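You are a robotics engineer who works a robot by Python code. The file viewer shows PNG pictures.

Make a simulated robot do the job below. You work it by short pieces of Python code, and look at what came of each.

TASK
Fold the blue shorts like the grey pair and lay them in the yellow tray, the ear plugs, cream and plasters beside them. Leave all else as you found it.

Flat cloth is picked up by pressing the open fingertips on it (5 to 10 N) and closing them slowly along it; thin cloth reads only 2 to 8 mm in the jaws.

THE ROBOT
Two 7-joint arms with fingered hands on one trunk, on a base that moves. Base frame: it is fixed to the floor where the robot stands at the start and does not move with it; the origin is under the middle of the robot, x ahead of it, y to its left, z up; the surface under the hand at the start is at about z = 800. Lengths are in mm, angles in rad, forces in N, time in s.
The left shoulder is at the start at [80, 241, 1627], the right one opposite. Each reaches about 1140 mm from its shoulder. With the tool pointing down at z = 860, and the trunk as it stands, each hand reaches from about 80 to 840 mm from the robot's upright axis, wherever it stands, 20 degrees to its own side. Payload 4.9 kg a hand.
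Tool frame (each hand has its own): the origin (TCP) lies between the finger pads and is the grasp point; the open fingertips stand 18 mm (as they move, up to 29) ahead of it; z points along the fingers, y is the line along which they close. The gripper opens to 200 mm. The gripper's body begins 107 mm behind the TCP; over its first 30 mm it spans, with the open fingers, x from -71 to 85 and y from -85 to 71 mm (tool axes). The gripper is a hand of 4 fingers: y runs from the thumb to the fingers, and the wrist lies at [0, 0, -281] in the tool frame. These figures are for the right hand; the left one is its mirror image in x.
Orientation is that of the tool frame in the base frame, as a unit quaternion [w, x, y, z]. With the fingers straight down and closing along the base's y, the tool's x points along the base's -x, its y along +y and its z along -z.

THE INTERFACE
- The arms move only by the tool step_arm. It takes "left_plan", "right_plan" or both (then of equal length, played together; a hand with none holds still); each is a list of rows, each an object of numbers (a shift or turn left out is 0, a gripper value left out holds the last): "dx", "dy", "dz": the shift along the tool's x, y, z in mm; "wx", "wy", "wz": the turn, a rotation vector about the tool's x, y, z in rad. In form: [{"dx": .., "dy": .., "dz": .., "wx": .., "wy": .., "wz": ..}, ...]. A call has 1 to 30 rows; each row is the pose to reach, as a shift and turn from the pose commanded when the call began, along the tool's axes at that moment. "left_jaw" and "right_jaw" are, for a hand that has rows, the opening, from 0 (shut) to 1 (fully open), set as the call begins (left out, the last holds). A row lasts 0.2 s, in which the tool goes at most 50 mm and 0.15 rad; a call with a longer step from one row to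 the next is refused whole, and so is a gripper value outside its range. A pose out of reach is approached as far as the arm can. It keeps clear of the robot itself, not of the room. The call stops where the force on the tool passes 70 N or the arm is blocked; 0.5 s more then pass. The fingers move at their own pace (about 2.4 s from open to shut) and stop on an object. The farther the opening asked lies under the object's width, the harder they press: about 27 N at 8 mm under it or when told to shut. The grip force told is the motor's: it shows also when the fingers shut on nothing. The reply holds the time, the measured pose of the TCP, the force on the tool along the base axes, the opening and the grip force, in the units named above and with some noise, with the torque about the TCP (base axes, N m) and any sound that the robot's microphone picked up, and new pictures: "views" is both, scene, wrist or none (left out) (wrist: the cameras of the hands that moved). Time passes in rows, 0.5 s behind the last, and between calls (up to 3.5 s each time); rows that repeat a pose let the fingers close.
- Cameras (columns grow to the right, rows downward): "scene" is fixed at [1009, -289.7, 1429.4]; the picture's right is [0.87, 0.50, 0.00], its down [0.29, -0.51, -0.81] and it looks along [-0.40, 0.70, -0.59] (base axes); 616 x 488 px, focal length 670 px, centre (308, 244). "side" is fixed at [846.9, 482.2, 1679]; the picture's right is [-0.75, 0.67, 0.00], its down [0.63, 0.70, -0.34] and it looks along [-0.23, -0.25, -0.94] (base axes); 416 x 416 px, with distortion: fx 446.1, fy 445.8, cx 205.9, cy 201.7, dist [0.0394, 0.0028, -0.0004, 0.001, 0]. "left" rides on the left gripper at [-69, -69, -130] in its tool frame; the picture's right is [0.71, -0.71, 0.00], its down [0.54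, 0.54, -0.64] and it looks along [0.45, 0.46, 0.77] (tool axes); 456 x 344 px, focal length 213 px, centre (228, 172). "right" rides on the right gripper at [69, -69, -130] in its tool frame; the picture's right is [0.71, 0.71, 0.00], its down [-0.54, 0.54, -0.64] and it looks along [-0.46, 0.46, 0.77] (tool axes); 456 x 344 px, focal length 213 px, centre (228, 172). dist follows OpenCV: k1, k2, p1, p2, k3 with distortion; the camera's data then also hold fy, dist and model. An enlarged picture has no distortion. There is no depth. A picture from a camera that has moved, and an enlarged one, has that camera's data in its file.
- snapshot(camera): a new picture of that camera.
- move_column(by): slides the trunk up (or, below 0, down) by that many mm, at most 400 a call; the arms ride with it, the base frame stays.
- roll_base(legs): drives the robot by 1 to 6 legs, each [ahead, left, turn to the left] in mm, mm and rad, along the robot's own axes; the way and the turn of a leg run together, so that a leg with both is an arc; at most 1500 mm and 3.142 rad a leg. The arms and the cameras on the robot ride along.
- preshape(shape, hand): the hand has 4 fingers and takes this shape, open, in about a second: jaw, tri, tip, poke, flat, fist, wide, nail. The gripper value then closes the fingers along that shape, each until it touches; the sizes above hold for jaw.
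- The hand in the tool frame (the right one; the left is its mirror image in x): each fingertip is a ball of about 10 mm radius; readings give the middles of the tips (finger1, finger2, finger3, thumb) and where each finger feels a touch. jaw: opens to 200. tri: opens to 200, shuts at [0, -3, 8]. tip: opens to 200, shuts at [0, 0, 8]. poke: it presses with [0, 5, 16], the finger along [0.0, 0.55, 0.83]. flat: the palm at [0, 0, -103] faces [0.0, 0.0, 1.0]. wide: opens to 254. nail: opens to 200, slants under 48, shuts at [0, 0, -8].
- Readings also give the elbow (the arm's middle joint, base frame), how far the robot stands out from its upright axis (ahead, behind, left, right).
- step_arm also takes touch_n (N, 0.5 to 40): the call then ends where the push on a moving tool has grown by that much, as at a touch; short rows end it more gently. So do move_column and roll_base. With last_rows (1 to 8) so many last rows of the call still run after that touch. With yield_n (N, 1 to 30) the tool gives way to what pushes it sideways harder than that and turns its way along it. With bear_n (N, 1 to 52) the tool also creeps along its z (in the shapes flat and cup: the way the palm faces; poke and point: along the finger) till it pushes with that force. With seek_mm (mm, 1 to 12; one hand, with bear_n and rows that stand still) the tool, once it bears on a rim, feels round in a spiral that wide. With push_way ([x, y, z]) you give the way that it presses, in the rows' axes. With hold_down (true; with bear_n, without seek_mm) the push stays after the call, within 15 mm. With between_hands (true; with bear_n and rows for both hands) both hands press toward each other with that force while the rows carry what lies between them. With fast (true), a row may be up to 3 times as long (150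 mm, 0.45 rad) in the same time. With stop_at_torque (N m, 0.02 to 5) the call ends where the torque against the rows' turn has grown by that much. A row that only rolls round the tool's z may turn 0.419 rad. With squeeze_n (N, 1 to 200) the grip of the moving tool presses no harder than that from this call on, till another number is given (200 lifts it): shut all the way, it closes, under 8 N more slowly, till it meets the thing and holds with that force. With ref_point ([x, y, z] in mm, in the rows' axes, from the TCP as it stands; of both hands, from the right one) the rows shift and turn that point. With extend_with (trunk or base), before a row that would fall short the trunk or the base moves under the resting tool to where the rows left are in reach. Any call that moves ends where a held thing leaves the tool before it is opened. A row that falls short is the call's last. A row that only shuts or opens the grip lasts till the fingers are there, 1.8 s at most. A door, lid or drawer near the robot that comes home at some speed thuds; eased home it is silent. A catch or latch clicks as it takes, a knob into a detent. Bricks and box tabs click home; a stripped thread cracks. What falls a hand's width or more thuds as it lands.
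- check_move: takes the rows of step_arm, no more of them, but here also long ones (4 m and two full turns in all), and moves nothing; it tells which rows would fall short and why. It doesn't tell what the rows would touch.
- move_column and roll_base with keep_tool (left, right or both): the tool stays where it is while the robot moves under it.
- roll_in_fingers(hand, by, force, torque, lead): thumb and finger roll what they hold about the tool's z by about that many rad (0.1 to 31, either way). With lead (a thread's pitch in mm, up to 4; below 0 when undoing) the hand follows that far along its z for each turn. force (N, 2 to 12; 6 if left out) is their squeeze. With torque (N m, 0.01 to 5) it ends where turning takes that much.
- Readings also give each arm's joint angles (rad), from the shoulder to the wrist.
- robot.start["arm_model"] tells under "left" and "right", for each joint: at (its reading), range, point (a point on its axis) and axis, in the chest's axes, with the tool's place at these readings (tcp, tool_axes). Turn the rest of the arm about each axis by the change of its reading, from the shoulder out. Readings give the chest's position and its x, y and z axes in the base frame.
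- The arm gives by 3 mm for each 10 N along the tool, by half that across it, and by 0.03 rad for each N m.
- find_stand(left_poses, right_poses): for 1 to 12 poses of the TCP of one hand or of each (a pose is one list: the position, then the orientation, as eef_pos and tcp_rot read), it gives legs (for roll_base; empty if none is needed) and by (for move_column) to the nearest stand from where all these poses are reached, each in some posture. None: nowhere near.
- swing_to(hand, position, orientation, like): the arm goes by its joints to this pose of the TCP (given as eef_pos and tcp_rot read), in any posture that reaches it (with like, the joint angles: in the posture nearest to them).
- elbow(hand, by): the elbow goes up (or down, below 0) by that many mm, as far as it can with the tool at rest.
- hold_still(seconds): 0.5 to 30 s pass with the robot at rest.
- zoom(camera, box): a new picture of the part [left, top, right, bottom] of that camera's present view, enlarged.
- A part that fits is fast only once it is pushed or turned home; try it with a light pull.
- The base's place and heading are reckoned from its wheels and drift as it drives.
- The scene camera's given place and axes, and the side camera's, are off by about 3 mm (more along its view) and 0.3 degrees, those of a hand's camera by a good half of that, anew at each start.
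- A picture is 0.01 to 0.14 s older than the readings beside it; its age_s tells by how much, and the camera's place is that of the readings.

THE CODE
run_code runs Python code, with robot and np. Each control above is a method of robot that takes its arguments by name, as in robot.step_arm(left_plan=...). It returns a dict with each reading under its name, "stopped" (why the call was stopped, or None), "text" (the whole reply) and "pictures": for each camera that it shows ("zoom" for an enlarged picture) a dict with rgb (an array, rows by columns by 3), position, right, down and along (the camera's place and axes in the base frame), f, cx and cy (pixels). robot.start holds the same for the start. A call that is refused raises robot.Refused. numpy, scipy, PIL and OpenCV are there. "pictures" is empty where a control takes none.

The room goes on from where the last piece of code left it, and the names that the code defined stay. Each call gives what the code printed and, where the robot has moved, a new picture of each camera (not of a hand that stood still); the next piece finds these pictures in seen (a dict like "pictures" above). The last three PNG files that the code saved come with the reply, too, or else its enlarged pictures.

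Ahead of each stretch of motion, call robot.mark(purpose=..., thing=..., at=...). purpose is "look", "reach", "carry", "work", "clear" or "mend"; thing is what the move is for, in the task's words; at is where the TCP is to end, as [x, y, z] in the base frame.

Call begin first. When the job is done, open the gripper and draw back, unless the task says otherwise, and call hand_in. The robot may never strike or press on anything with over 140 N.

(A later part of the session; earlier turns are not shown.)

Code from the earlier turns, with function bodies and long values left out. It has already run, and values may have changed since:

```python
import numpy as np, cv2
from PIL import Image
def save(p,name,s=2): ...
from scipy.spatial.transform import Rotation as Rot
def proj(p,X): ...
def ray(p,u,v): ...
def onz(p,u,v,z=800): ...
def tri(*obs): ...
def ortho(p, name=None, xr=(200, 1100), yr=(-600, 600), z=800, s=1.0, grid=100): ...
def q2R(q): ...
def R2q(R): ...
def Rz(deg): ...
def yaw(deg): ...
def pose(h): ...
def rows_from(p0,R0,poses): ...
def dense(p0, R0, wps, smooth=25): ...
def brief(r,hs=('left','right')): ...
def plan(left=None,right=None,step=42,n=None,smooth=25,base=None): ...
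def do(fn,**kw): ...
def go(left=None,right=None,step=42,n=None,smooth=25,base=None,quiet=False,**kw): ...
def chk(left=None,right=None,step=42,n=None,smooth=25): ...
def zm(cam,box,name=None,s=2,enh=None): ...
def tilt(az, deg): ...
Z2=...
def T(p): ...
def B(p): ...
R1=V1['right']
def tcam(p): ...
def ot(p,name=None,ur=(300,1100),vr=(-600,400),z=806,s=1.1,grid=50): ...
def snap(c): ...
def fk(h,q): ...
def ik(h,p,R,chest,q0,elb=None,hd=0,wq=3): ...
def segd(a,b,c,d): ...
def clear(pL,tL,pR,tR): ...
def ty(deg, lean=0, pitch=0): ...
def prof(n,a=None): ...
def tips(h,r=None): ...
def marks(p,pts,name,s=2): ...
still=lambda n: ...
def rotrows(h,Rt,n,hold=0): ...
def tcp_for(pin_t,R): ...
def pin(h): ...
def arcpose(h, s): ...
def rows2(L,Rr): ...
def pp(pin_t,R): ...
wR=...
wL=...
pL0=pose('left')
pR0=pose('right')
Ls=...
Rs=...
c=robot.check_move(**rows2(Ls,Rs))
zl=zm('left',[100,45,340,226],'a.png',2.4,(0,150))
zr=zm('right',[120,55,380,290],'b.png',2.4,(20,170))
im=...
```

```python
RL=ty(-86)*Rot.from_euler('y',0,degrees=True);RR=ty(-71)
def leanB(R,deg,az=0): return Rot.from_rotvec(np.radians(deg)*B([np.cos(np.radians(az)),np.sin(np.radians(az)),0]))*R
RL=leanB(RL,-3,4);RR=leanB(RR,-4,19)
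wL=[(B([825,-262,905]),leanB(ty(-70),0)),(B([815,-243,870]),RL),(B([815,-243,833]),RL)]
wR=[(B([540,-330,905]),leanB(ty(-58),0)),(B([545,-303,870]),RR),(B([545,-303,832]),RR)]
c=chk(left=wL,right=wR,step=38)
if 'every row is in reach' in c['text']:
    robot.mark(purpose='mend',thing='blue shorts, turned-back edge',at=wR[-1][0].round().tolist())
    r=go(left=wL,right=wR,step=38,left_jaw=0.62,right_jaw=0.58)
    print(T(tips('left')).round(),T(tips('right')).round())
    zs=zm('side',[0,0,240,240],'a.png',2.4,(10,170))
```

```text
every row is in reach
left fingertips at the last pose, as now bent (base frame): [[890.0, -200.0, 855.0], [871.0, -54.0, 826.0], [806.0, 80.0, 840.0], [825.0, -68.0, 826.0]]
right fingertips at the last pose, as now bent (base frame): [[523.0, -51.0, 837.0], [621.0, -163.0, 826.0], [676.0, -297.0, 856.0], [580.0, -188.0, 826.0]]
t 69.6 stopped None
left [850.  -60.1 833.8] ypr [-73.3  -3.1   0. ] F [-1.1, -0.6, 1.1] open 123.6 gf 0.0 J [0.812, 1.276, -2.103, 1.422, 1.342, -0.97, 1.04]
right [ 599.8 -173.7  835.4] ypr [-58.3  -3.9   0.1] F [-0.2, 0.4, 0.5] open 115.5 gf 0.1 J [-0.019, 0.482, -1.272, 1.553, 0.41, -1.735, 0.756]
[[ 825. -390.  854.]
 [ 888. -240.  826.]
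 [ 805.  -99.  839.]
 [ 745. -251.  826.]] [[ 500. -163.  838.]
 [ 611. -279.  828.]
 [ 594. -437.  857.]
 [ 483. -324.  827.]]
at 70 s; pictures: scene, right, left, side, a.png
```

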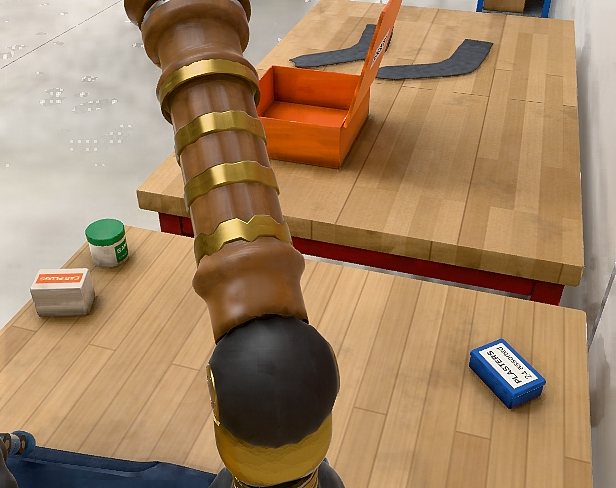

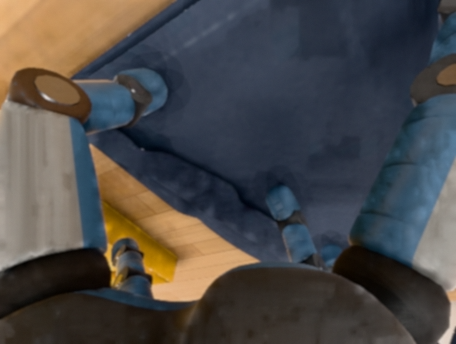

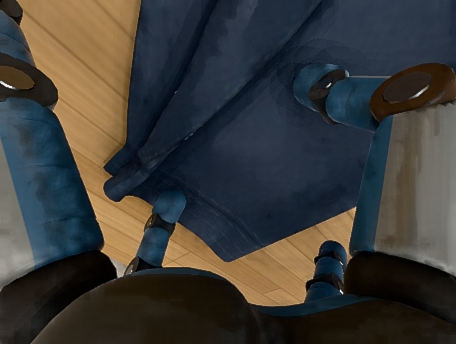

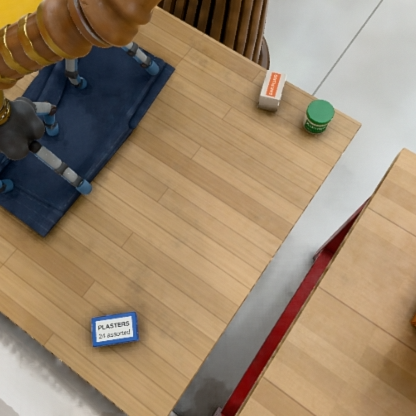

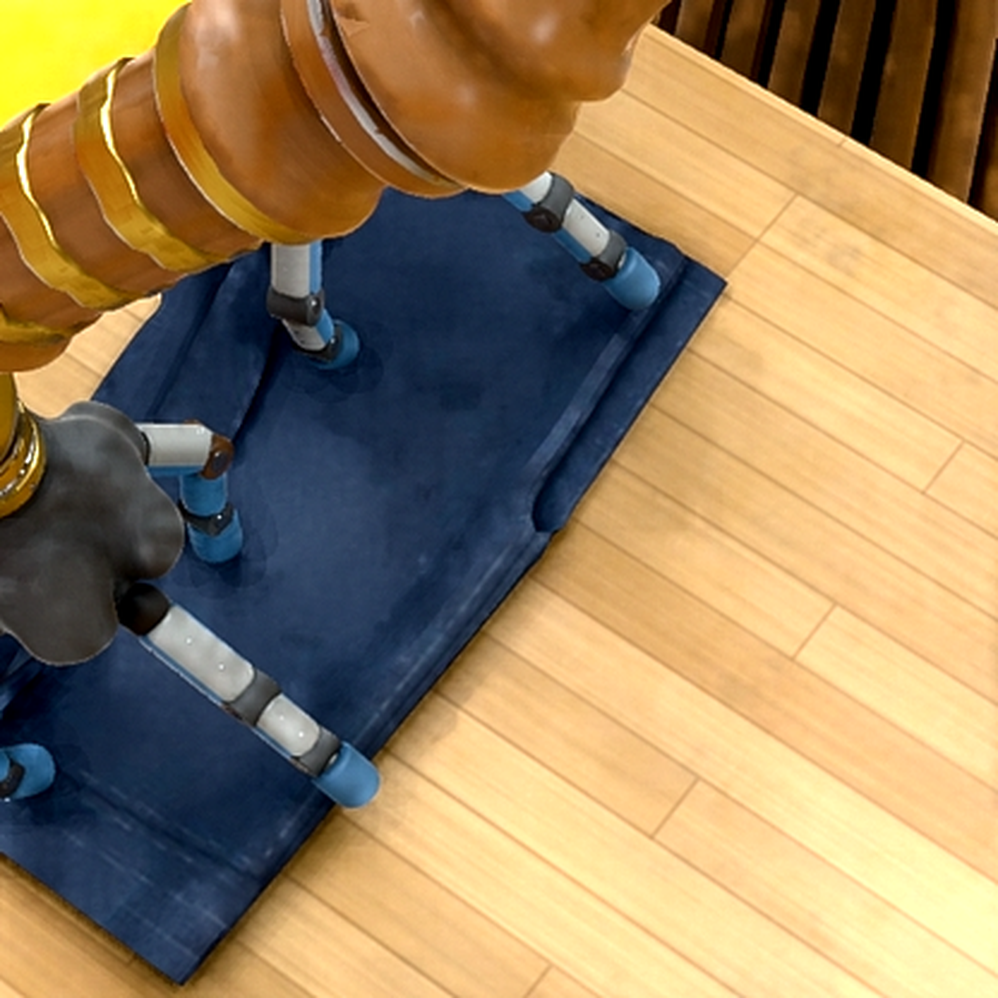

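```python
for z in(828,835,842):
    print(z,'side',[T(onz(zs,u/2.4,v/2.4,z)).round(1)[:2] for u,v in[(5,188),(110,95)]],'right',[T(onz(zr,u/2.4,v/2.4,z)).round(1)[:2] for u,v in[(232,180),(325,70),(385,8)]])
```

```text
828 side [array([ 645.7, -498.4]), array([ 565. , -495.1])] right [array([ 556.6, -480. ]), array([ 509.9, -481.3]), array([ 485.6, -480.5])]
835 side [array([ 648.1, -491.9]), array([ 568.1, -488.7])] right [array([ 552.9, -481.1]), array([ 507.7, -482.3]), array([ 484.2, -481.6])]
842 side [array([ 650.4, -485.5]), array([ 571.1, -482.3])] right [array([ 549.2, -482.2]), array([ 505.5, -483.4]), array([ 482.7, -482.6])]
at 70 s; pictures: none, as the robot has not moved
```

```python
RR2=leanB(ty(-71),-6,19)
wL=[(B([815,-255,831]),RL),(B([820,-372,830]),RL),(B([821,-385,850]),RL),(B([815,-385,900]),RL)]
wR=[(B([547,-313,831]),RR2),(B([560,-424,831]),RR2),(B([561,-433,851]),RR2),(B([561,-433,900]),RR2)]
c=chk(left=wL,right=wR,step=14,smooth=8)
if 'every row is in reach' in c['text']:
    robot.mark(purpose='mend',thing='blue shorts, turned-back edge',at=wR[-1][0].round().tolist())
    r=go(left=wL,right=wR,step=14,smooth=8)
    zs=zm('side',[0,0,240,240],'a.png',2.4,(10,170))
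```

```text
every row is in reach
left fingertips at the last pose, as now bent (base frame): [[919.0, -336.0, 921.0], [947.0, -177.0, 893.0], [835.0, -57.0, 906.0], [809.0, -218.0, 892.0]]
right fingertips at the last pose, as now bent (base frame): [[566.0, -176.0, 897.0], [701.0, -265.0, 891.0], [718.0, -422.0, 926.0], [586.0, -337.0, 891.0]]
t 73.9 stopped None
left [ 878.3 -196.6  899.6] ypr [-73.3  -3.1   0. ] F [-0.1, 1.1, -0.5] open 123.6 gf 0.1 J [0.6, 1.328, -2.0, 1.45, 1.374, -1.073, 1.237]
right [ 643.7 -299.9  898.4] ypr [-58.1  -6.   -0.1] F [-0.2, 0.1, 0.6] open 115.8 gf 0.1 J [0.396, 0.419, -1.401, 1.838, 0.339, -1.939, 0.545]
at 74 s; pictures: scene, right, left, side, a.png
```

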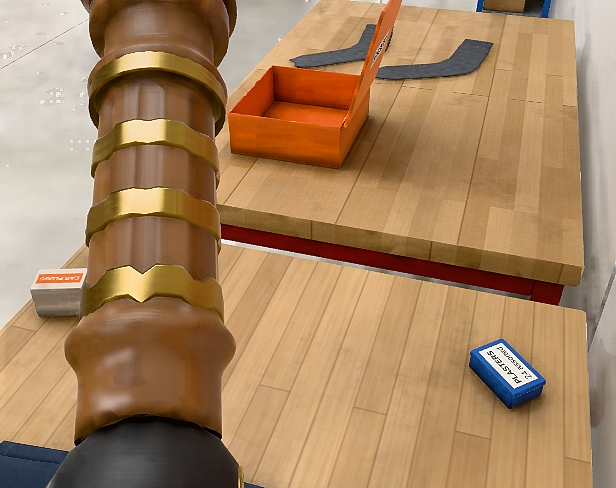

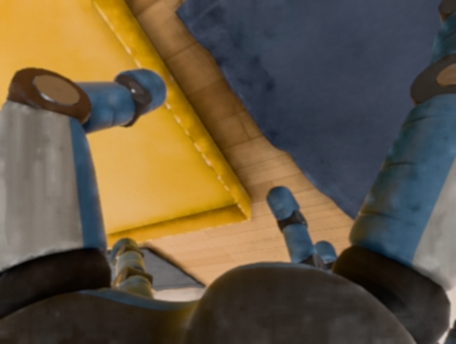

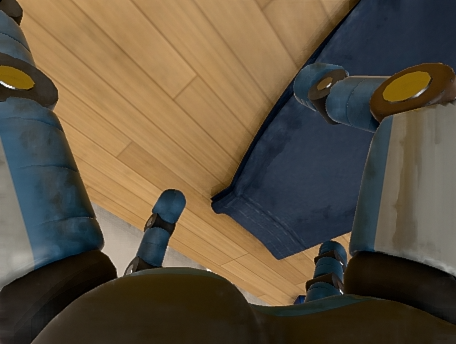

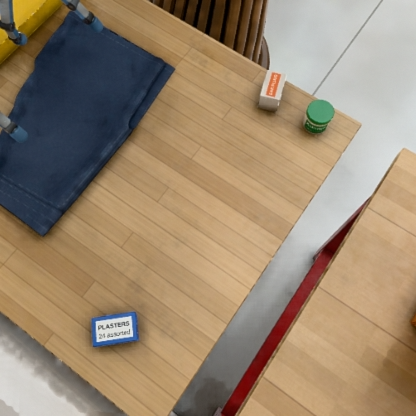

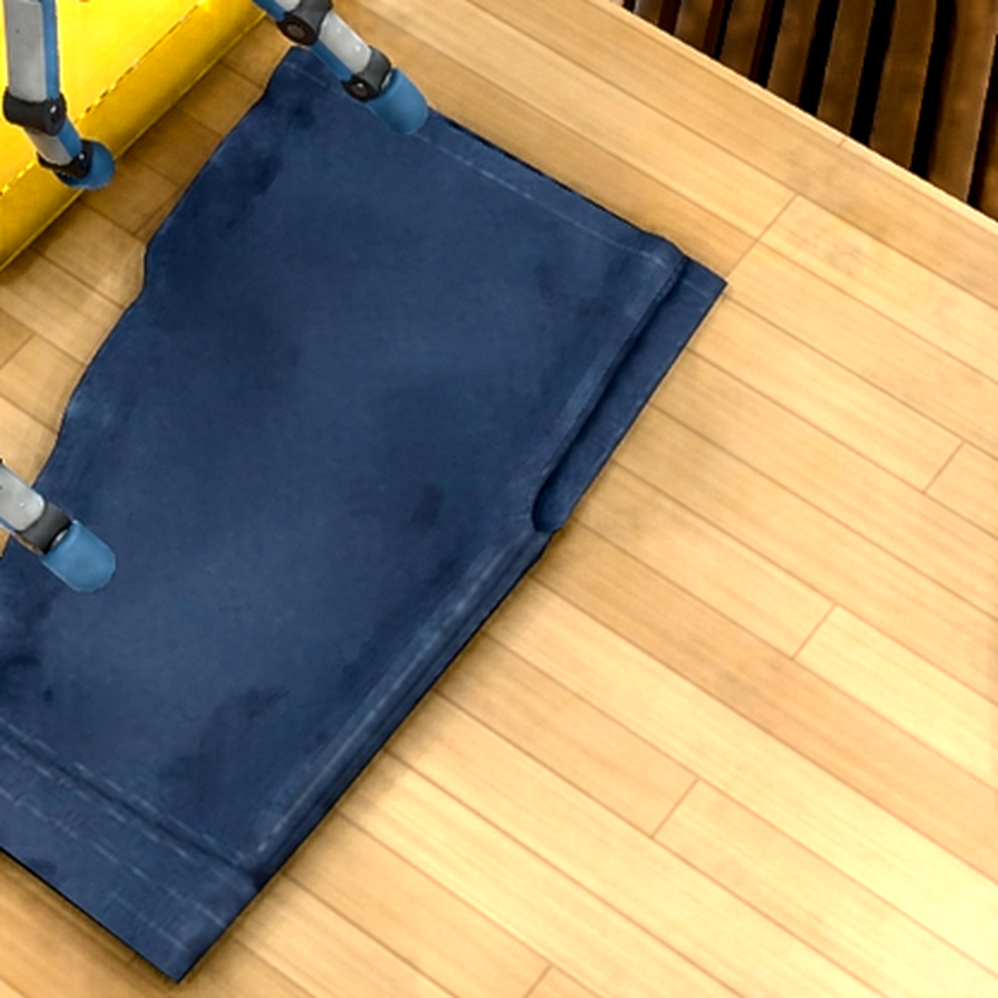

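```python
zl=zm('left',[170,0,400,280],'a.png',2.4,(0,150));zr=zm('right',[130,0,390,230],'b.png',2.4,(20,170))
cl=snap('left');cr=snap('right')
im=np.concatenate([ot(zs,None,ur=(400,980),vr=(-480,-80),z=810,s=1.3),ot(cl,None,ur=(400,980),vr=(-480,-80),z=810,s=1.3),ot(cr,None,ur=(400,980),vr=(-520,-200),z=810,s=1.3)],1);Image.fromarray(im).save('c.png')
```

```text
at 74 s; pictures: a.png, b.png, c.png
```

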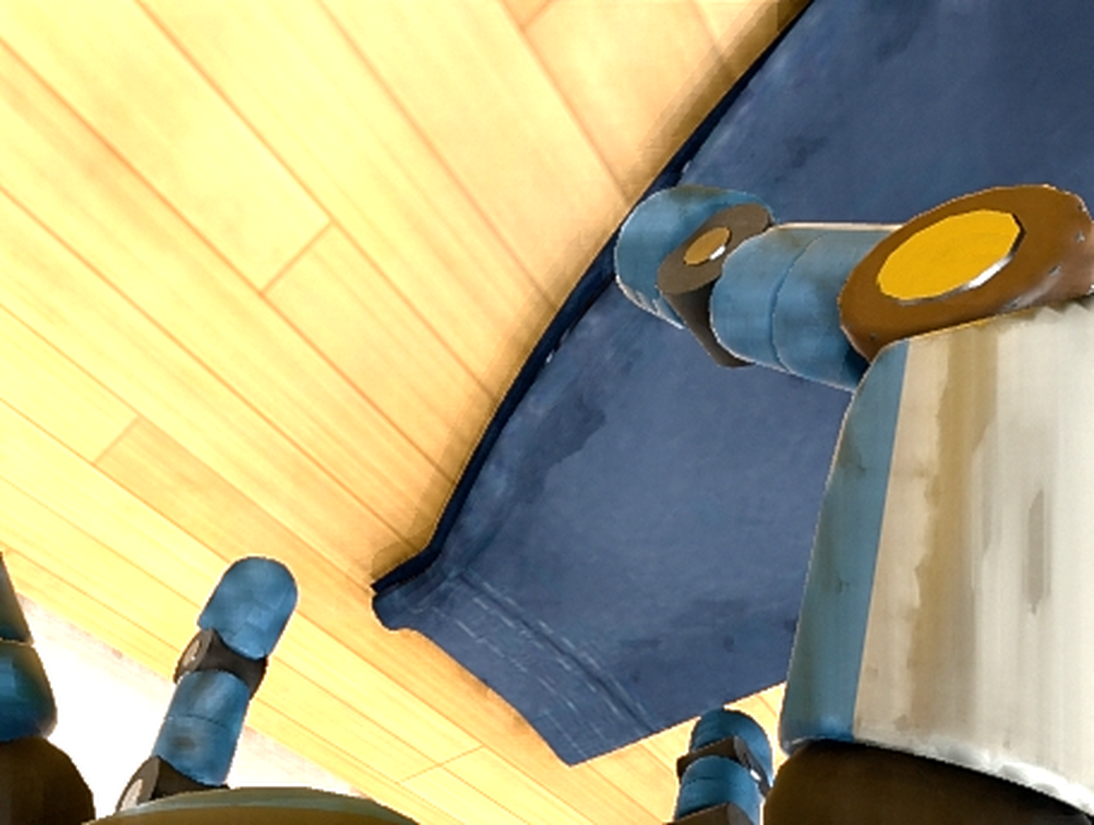

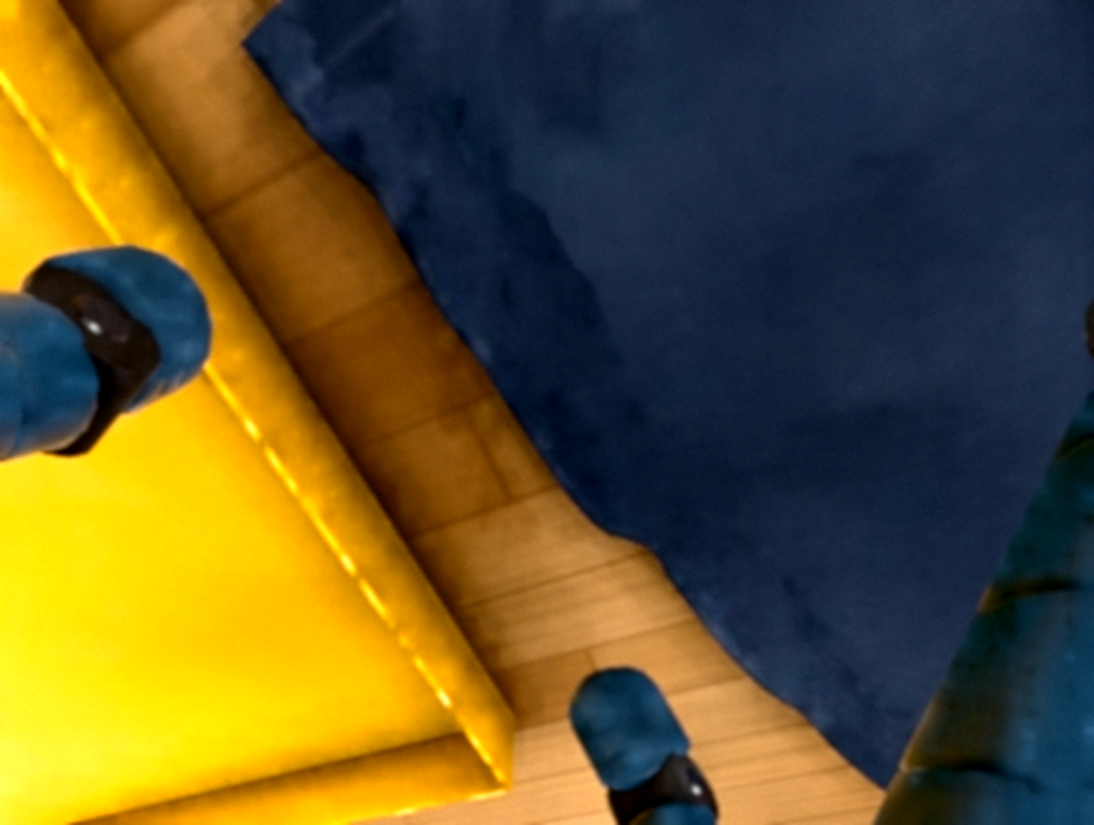

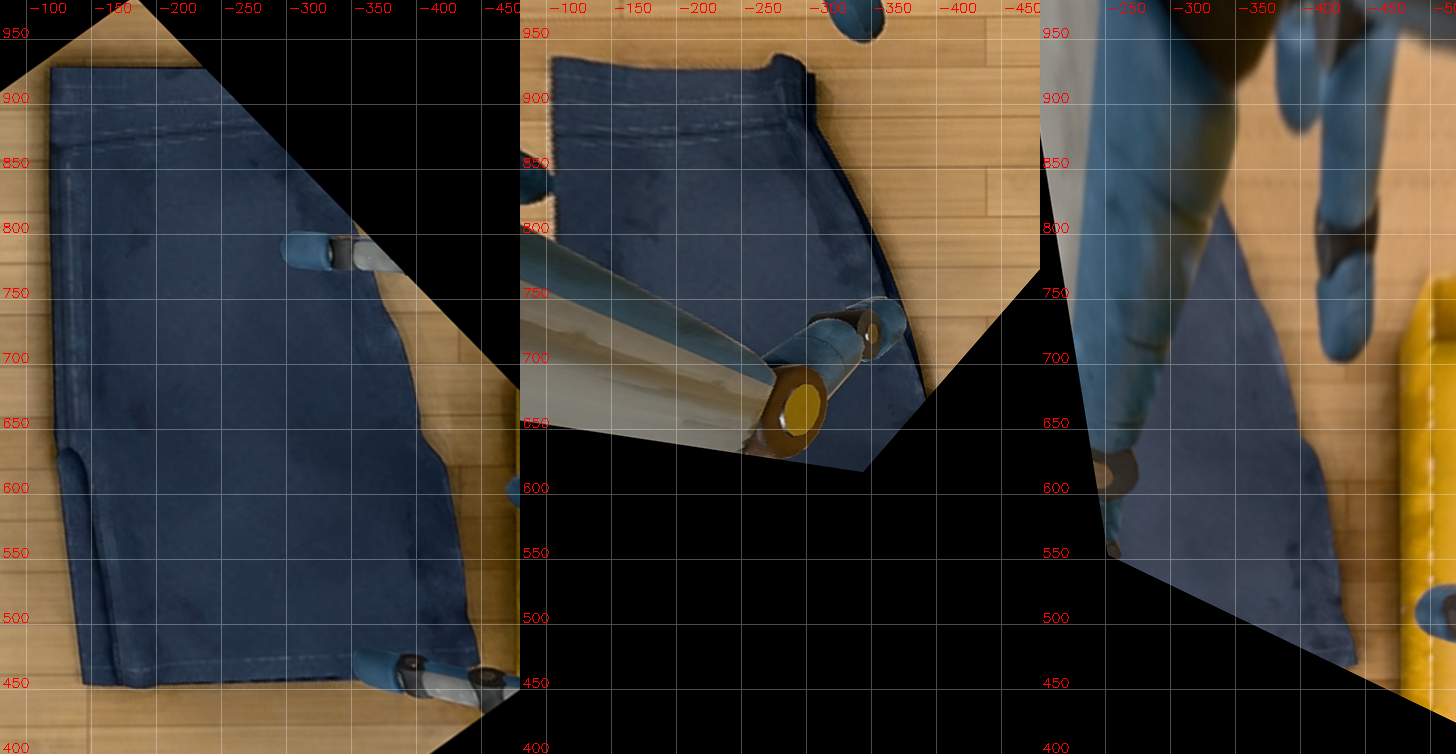

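```python
print('tray rim corners',[T(onz(R1,u/2.5,v/2.5,840)).round() for u,v in[(340,152),(745,277),(579,583),(326,540)]],T(onz(Z2,66/2.4,253/2.4,840)).round())
RL=ty(-75);RR=leanB(ty(-75),-4,15)
wL=[(B([760,-220,895]),ty(-80)),(B([662,-146,875]),RL),(B([662,-146,862]),RL)]
wR=[(B([610,-400,895]),RR),(B([662,-375,875]),RR),(B([662,-375,862]),RR)]
c=chk(left=wL,right=wR,step=36)
```

```text
tray rim corners [array([ 368., -483.,  840.]), array([ 722., -483.,  840.]), array([ 723., -979.,  840.]), array([ 364., -982.,  840.])] [ 727. -989.  840.]
every row is in reach
left fingertips at the last pose, as now bent (base frame): [[745.0, -127.0, 876.0], [741.0, 36.0, 855.0], [609.0, 132.0, 877.0], [613.0, -31.0, 855.0]]
right fingertips at the last pose, as now bent (base frame): [[660.0, -91.0, 866.0], [788.0, -190.0, 855.0], [794.0, -348.0, 885.0], [668.0, -253.0, 855.0]]
at 74 s; pictures: scene, side
```

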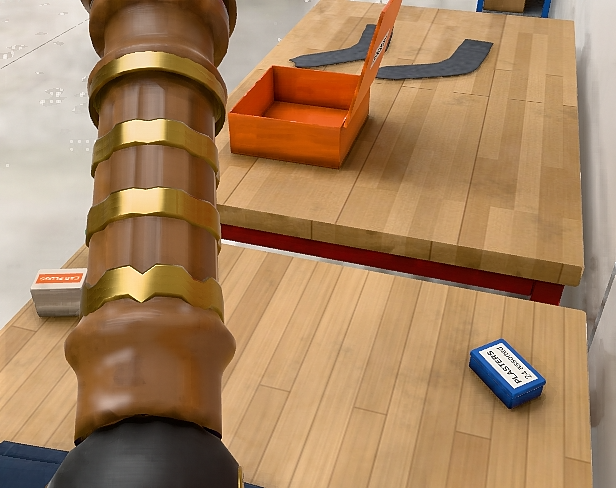

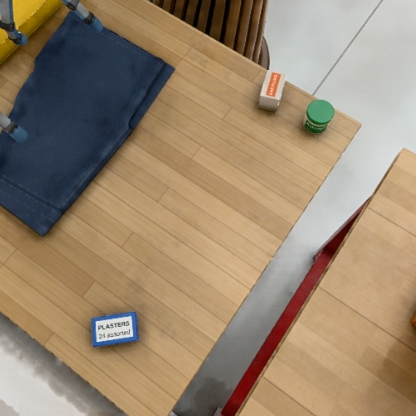

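```python
robot.mark(purpose='reach',thing='blue shorts, cross fold line',at=B([662,-375,820]).round().tolist())
r=go(left=wL,right=wR,step=36,left_jaw=0.32,right_jaw=0.32,views='wrist')
print(T(tips('left')).round(),T(tips('right')).round())
cr=r['pictures']['right'];cl=r['pictures']['left']
im=np.concatenate([ot(cr,None,ur=(560,800),vr=(-600,-330),z=840,s=2.5,grid=20),ot(cr,None,ur=(560,800),vr=(-520,-250),z=810,s=2.5,grid=20)],1);Image.fromarray(im).save('c.png')
ot(cl,'b.png',ur=(560,800),vr=(-330,-60),z=812,s=2.5,grid=20);
```

```text
t 76.5 stopped None
left [677.7   4.2 863.7] ypr [-62.3   0.4   0.2] F [-0.1, 0.6, -0.4] open 63.3 gf 0.0 J [1.133, 1.388, -2.283, 1.918, 1.079, -1.004, 1.489]
right [ 729.7 -221.5  861.4] ypr [-62.2  -4.1  -0.1] F [0.5, 0.3, 0.0] open 62.8 gf 0.1 J [0.033, 0.609, -1.166, 1.428, 0.499, -1.714, 0.63]
[[ 697. -277.  868.]
 [ 703. -134.  856.]
 [ 623.   -4.  878.]
 [ 622. -156.  855.]] [[ 625. -235.  863.]
 [ 703. -366.  853.]
 [ 701. -516.  885.]
 [ 623. -388.  853.]]
at 76 s; pictures: scene, right, left, side, c.png, b.png
```

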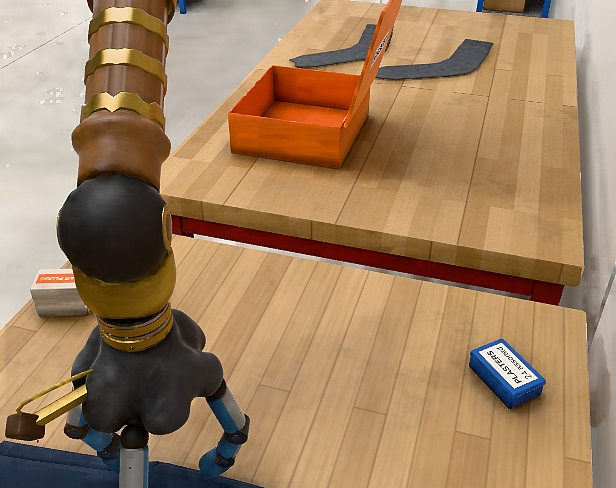

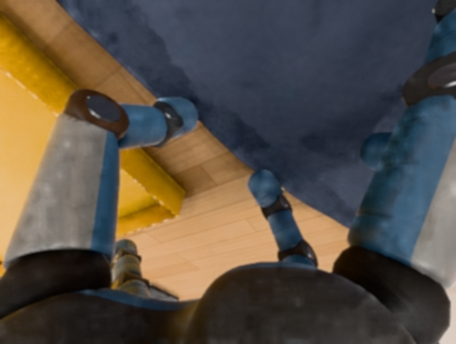

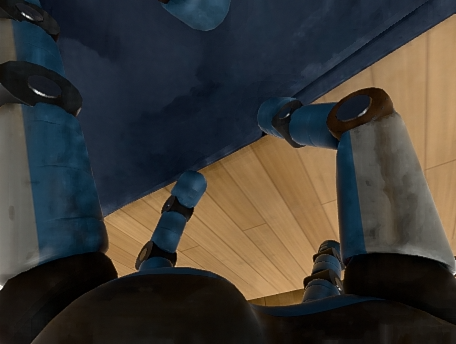

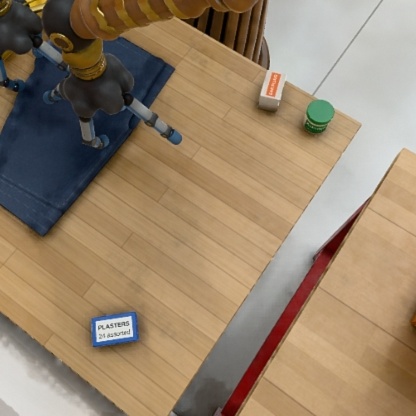

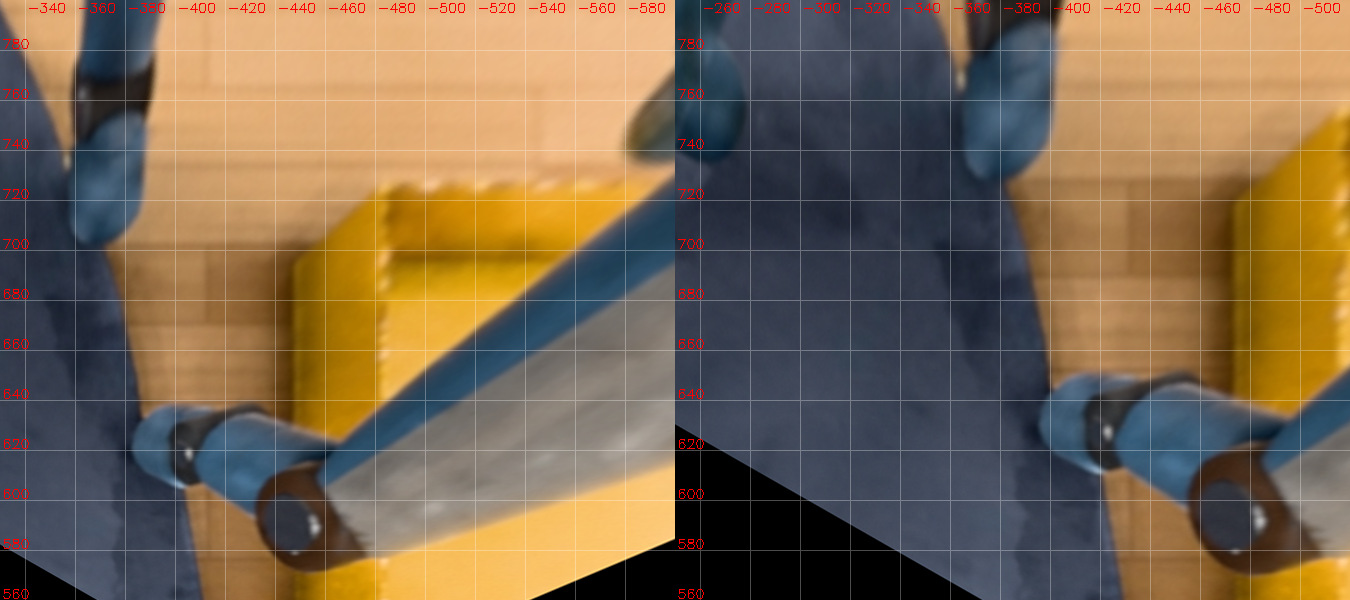

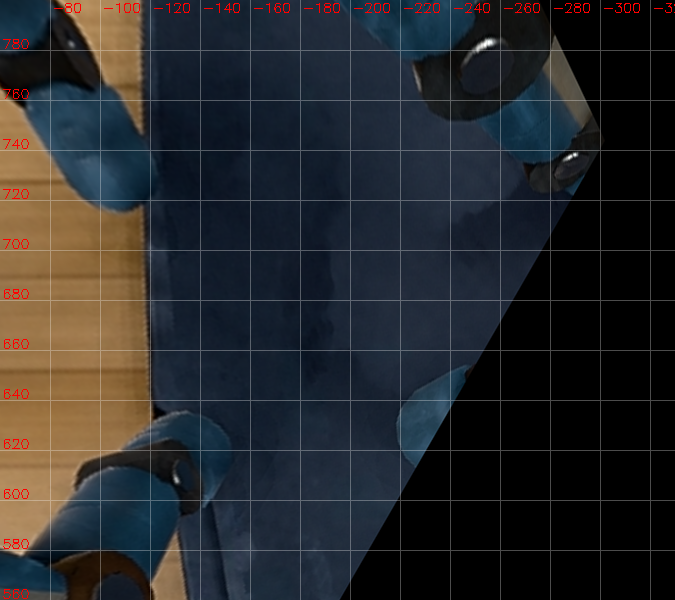

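```python
robot.mark(purpose='reach',thing='blue shorts, cross fold line',at=B([662,-373,820]).round().tolist())
r=go(left=[(B([662,-150,833]),RL)],right=[(B([661,-373,832]),RR)],n=3)
r=do(robot.step_arm,left_plan=still(7),right_plan=still(7),bear_n=8,views='wrist');brief(r)
for h in('left','right'): print(r.get(h+'_touch'),r[h+'_ft_torque'],T(tips(h)).round())
```

```text
t 77.6 stopped None
left [679.8  -2.8 834. ] ypr [-62.4  -0.2  -0. ] F [0.2, -0.1, -0.8] open 63.3 gf 0.0 J [1.119, 1.333, -2.297, 1.859, 1.051, -0.981, 1.475]
right [ 726.8 -218.3  832.7] ypr [-62.6  -4.1   0.3] F [-0.3, 0.2, 0.1] open 62.8 gf 0.0 J [0.014, 0.59, -1.168, 1.37, 0.476, -1.651, 0.63]
t 79.5 stopped None
left [679.8  -2.5 822.4] ypr [-62.4  -0.3   0. ] F [0.1, -1.0, 7.9] open 64.1 gf 0.0 J [1.117, 1.314, -2.304, 1.834, 1.04, -0.974, 1.468]
right [ 727.7 -218.1  822.7] ypr [-62.6  -4.    0.3] F [-0.8, -0.1, 6.6] open 65.6 gf 0.1 J [0.005, 0.588, -1.164, 1.339, 0.473, -1.627, 0.621]
None [-0.01, -0.05, -0.07] [[ 700. -292.  834.]
 [ 703. -142.  814.]
 [ 624.  -11.  835.]
 [ 622. -163.  814.]]
None [0.02, -0.03, 0.03] [[ 625. -231.  825.]
 [ 702. -363.  815.]
 [ 698. -513.  846.]
 [ 622. -384.  816.]]
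at 79 s; pictures: scene, right, left, side
```

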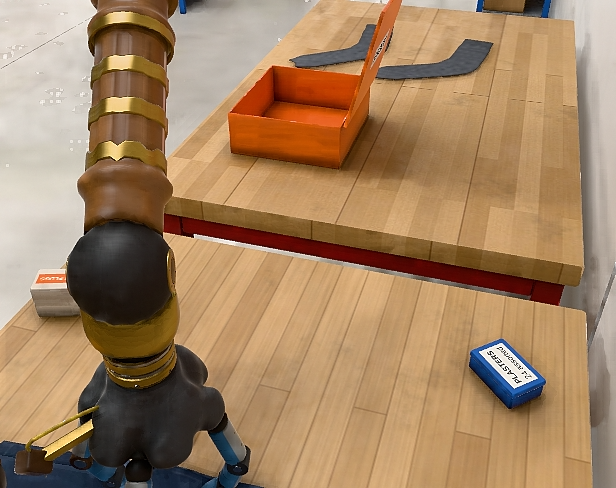

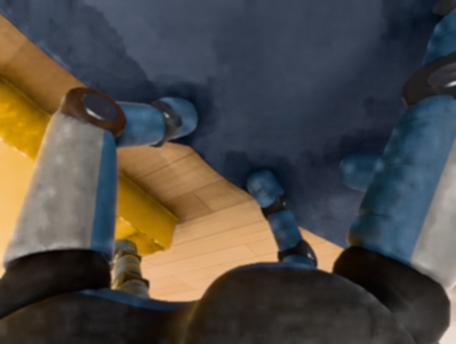

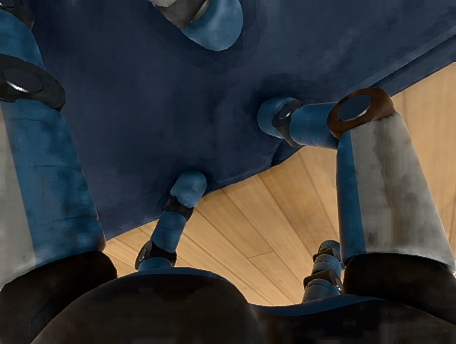

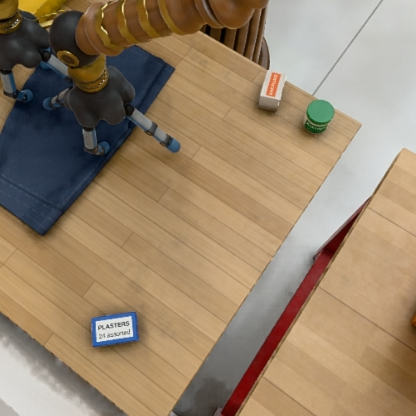

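```python
robot.mark(purpose='work',thing='blue shorts, pinch up the cross fold',at=B([662,-373,820]).round().tolist())
r=do(robot.step_arm,left_plan=still(9),right_plan=still(9),bear_n=8,left_jaw=0,right_jaw=0,squeeze_n=7,views='wrist')
brief(r)
for h in('left','right'): print(r.get(h+'_touch'),r[h+'_fingertips'],T(tips(h)).round())
zm('left',[128,80,328,230],'a.png',2,(0,150));zm('right',[128,80,328,230],'b.png',2,(10,170));zs=zm('side',[0,0,240,240],'c.png',2.4,(10,170))
```

```text
t 81.8 stopped None
left [680.   -2.7 822. ] ypr [-62.3  -0.3   0. ] F [1.1, 0.0, 8.0] open 24.0 gf 0.0 J [1.117, 1.312, -2.302, 1.833, 1.044, -0.974, 1.466]
right [ 728.2 -218.8  823.5] ypr [-62.6  -3.9   0.5] F [0.8, 1.1, 8.1] open 11.8 gf 0.6 J [0.007, 0.586, -1.162, 1.342, 0.471, -1.625, 0.62]
None [[-143.6, 0.2, -11.3], [0.3, 19.2, 9.0], [146.0, -0.8, -13.0], [-0.7, -24.6, 8.2]] [[ 700. -291.  834.]
 [ 681. -147.  813.]
 [ 624.  -11.  834.]
 [ 639. -159.  814.]]
None [[146.0, 0.3, -12.2], [1.3, 16.4, 8.5], [-145.9, -0.3, -12.9], [-0.4, -17.3, 8.0]] [[ 625. -232.  826.]
 [ 678. -369.  815.]
 [ 699. -514.  846.]
 [ 646. -379.  815.]]
at 83 s; pictures: scene, right, left, side, a.png, b.png, c.png
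```

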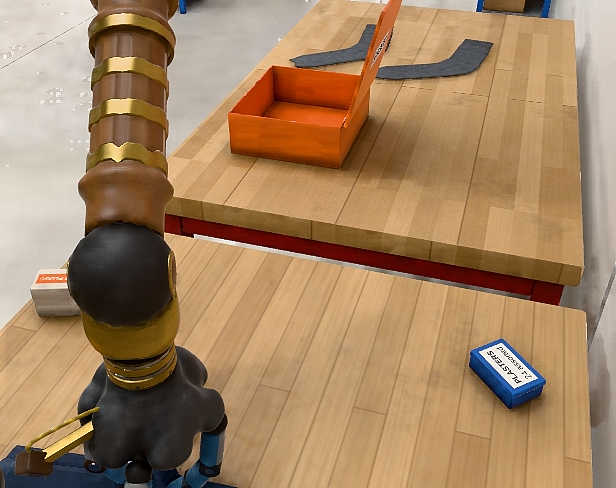

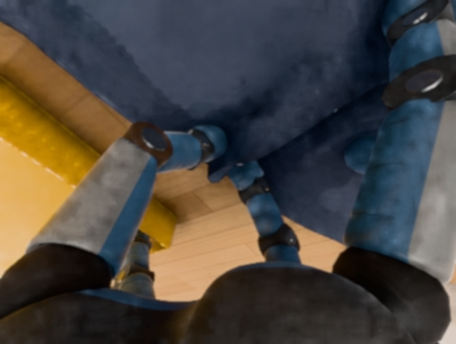

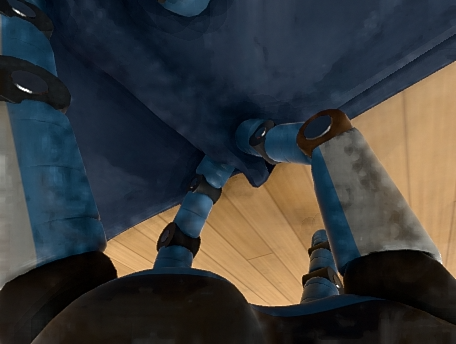

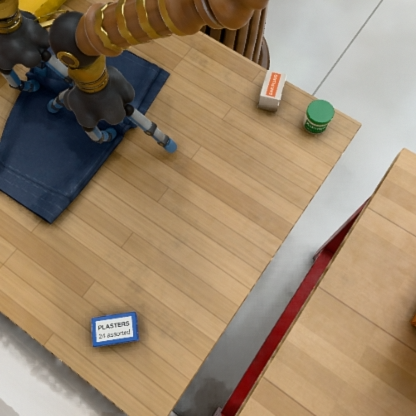

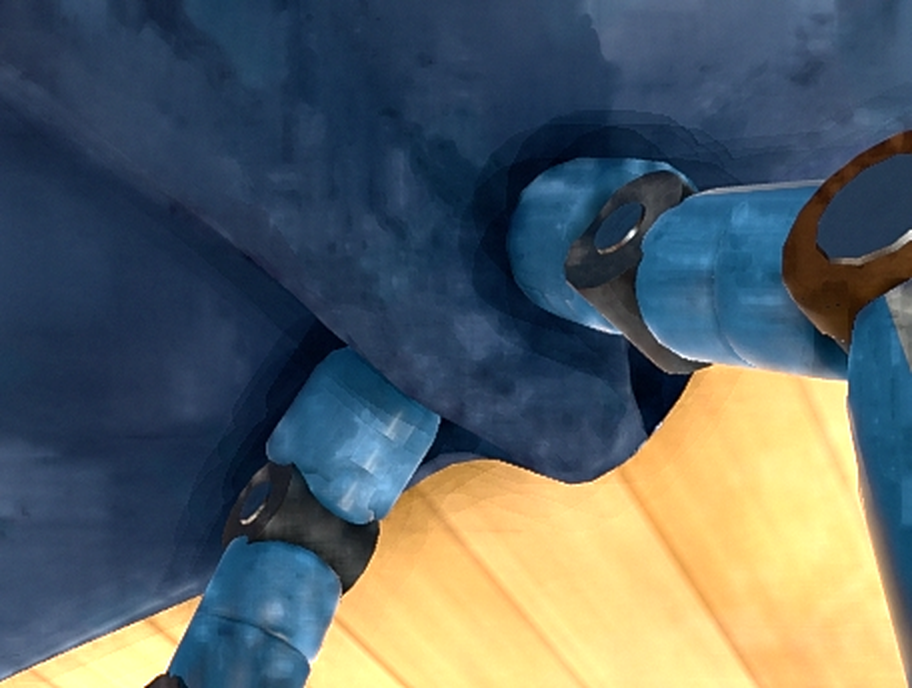

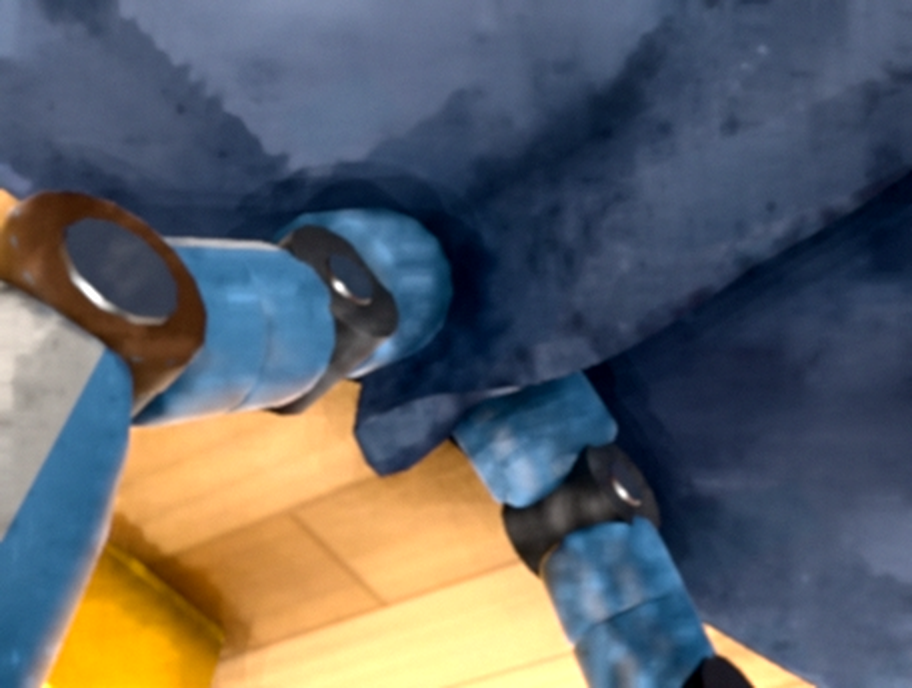

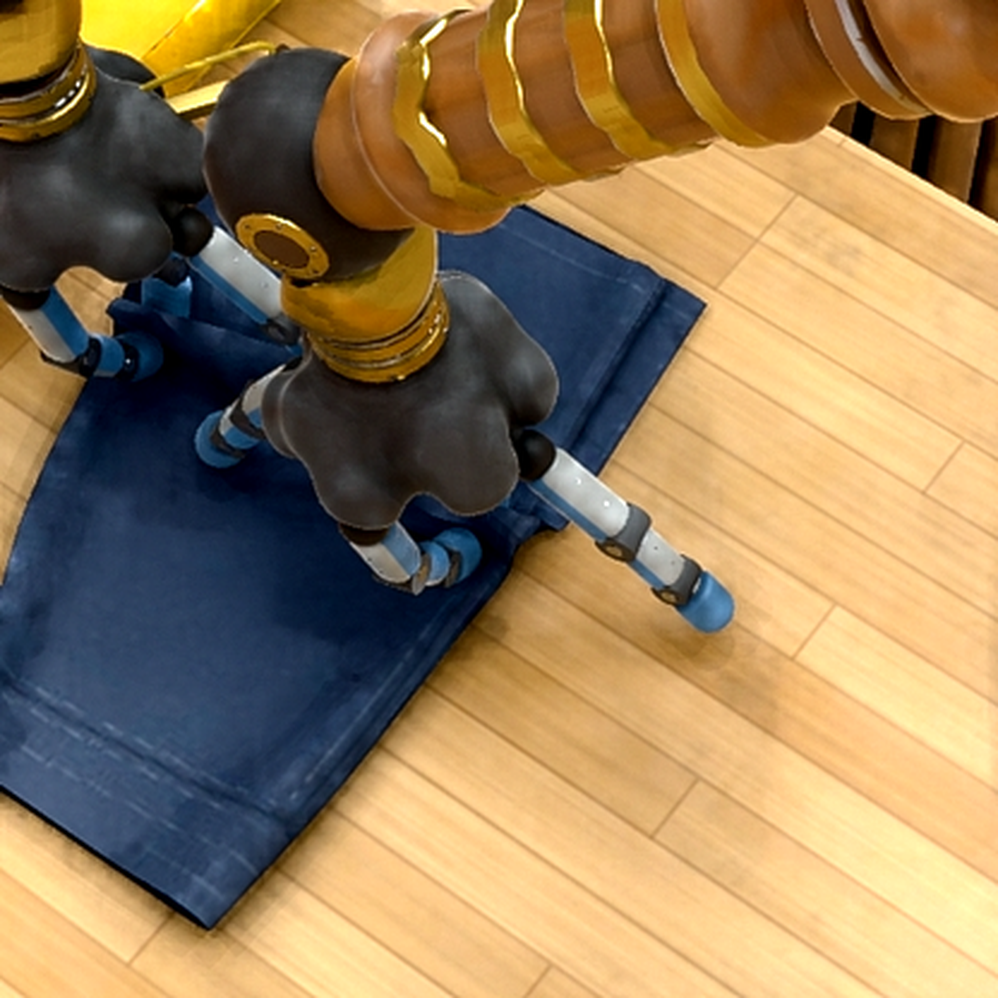

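```python
r=do(robot.step_arm,left_plan=still(2),right_plan=still(2),left_jaw=0,right_jaw=0,squeeze_n=7.9);brief(r)
for h in('left','right'): print(r.get(h+'_touch'),r[h+'_fingertips'],T(tips(h)).round())
```

```text
t 84.4 stopped None
left [680.1  -3.2 821.5] ypr [-62.1  -0.4   0.1] F [0.5, -2.0, 5.1] open 14.3 gf 8.1 J [1.117, 1.311, -2.304, 1.831, 1.045, -0.972, 1.464]
right [ 727.6 -217.9  822.2] ypr [-62.7  -3.6   0.5] F [-1.2, -0.5, 9.2] open 8.9 gf 8.3 J [0.01, 0.585, -1.162, 1.344, 0.473, -1.625, 0.62]
None [[-116.8, 0.7, 6.0], [-1.0, 4.2, 4.5], [121.9, 0.2, 3.6], [-0.2, -21.8, 7.3]] [[ 694. -265.  816.]
 [ 667. -153.  817.]
 [ 631.  -35.  817.]
 [ 642. -159.  814.]]
[None, None, [-110.1, 0.9, -10.2], None] [[123.4, 0.2, 1.5], [-0.9, 12.2, 6.9], [-121.5, -1.6, 4.0], [-0.2, -12.6, 7.5]] [[ 631. -253.  813.]
 [ 674. -371.  815.]
 [ 691. -491.  826.]
 [ 650. -376.  815.]]
at 84 s; pictures: scene, side
```

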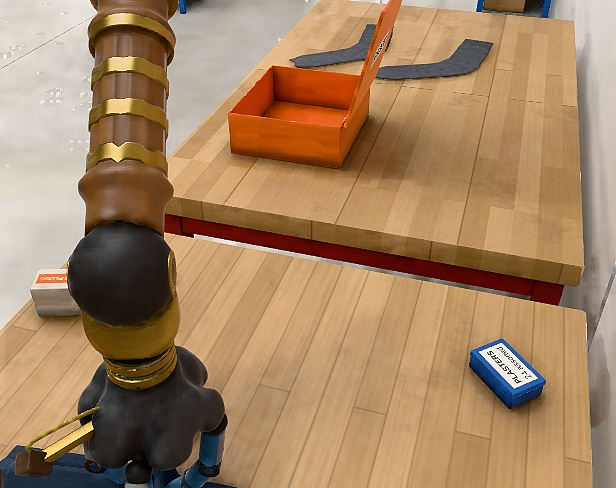

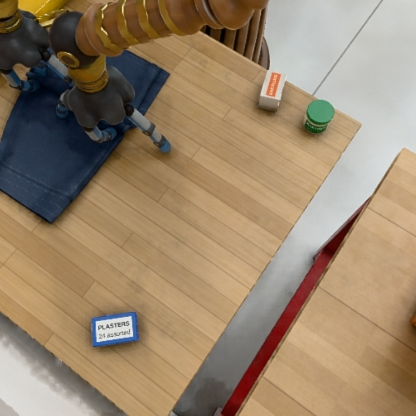

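```python
pl,Rl_=pose('left');pr,Rr_=pose('right')
robot.mark(purpose='work',thing='blue shorts, fold across by lifting the fold line',at=B([662,-385,1130]).round().tolist())
wL=[(pl+B([0,-9,4]),Rl_),(pl+B([0,-12,20]),Rl_),(pl+B([0,-12,62]),Rl_)]
wR=[(pr+B([0,-10,4]),Rr_),(pr+B([0,-12,20]),Rr_),(pr+B([0,-12,62]),leanB(ty(-75),-1,15))]
r=go(left=wL,right=wR,n=8,smooth=4,left_jaw=0,right_jaw=0,squeeze_n=20,views='wrist')
for h in('left','right'): print(r.get(h+'_touch'),r[h+'_fingertips'])
zs=zm('side',[0,0,240,240],'c.png',2.4,(10,170))
zm('left',[128,80,328,230],'a.png',2,(0,150));zm('right',[128,80,328,230],'b.png',2,(10,170));
print('tray wall base',T(onz(zs,0,272/2.4,803)).round(),T(onz(zs,275/2.4,0,803)).round())
```

```text
t 86.4 stopped None
left [682.  -14.6 882.6] ypr [-62.3  -0.1   0.1] F [0.5, -0.9, -0.7] open 14.3 gf 19.8 J [1.127, 1.391, -2.239, 1.957, 1.089, -1.045, 1.508]
right [ 729.8 -230.   882.4] ypr [-62.2  -1.5  -0. ] F [-0.6, 1.0, -0.6] open 8.8 gf 9.4 J [0.072, 0.586, -1.131, 1.491, 0.506, -1.752, 0.595]
None [[-114.9, 0.7, 5.6], [-0.8, 4.1, 4.2], [115.5, 0.1, 6.3], [0.0, -19.0, 5.7]]
None [[115.1, 0.4, 5.4], [-0.4, 11.8, 6.1], [-115.3, -0.1, 5.6], [-0.2, -12.6, 7.5]]
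tray wall base [ 680. -483.  803.] [ 446. -487.  803.]
at 86 s; pictures: scene, right, left, side, c.png, a.png, b.png
```

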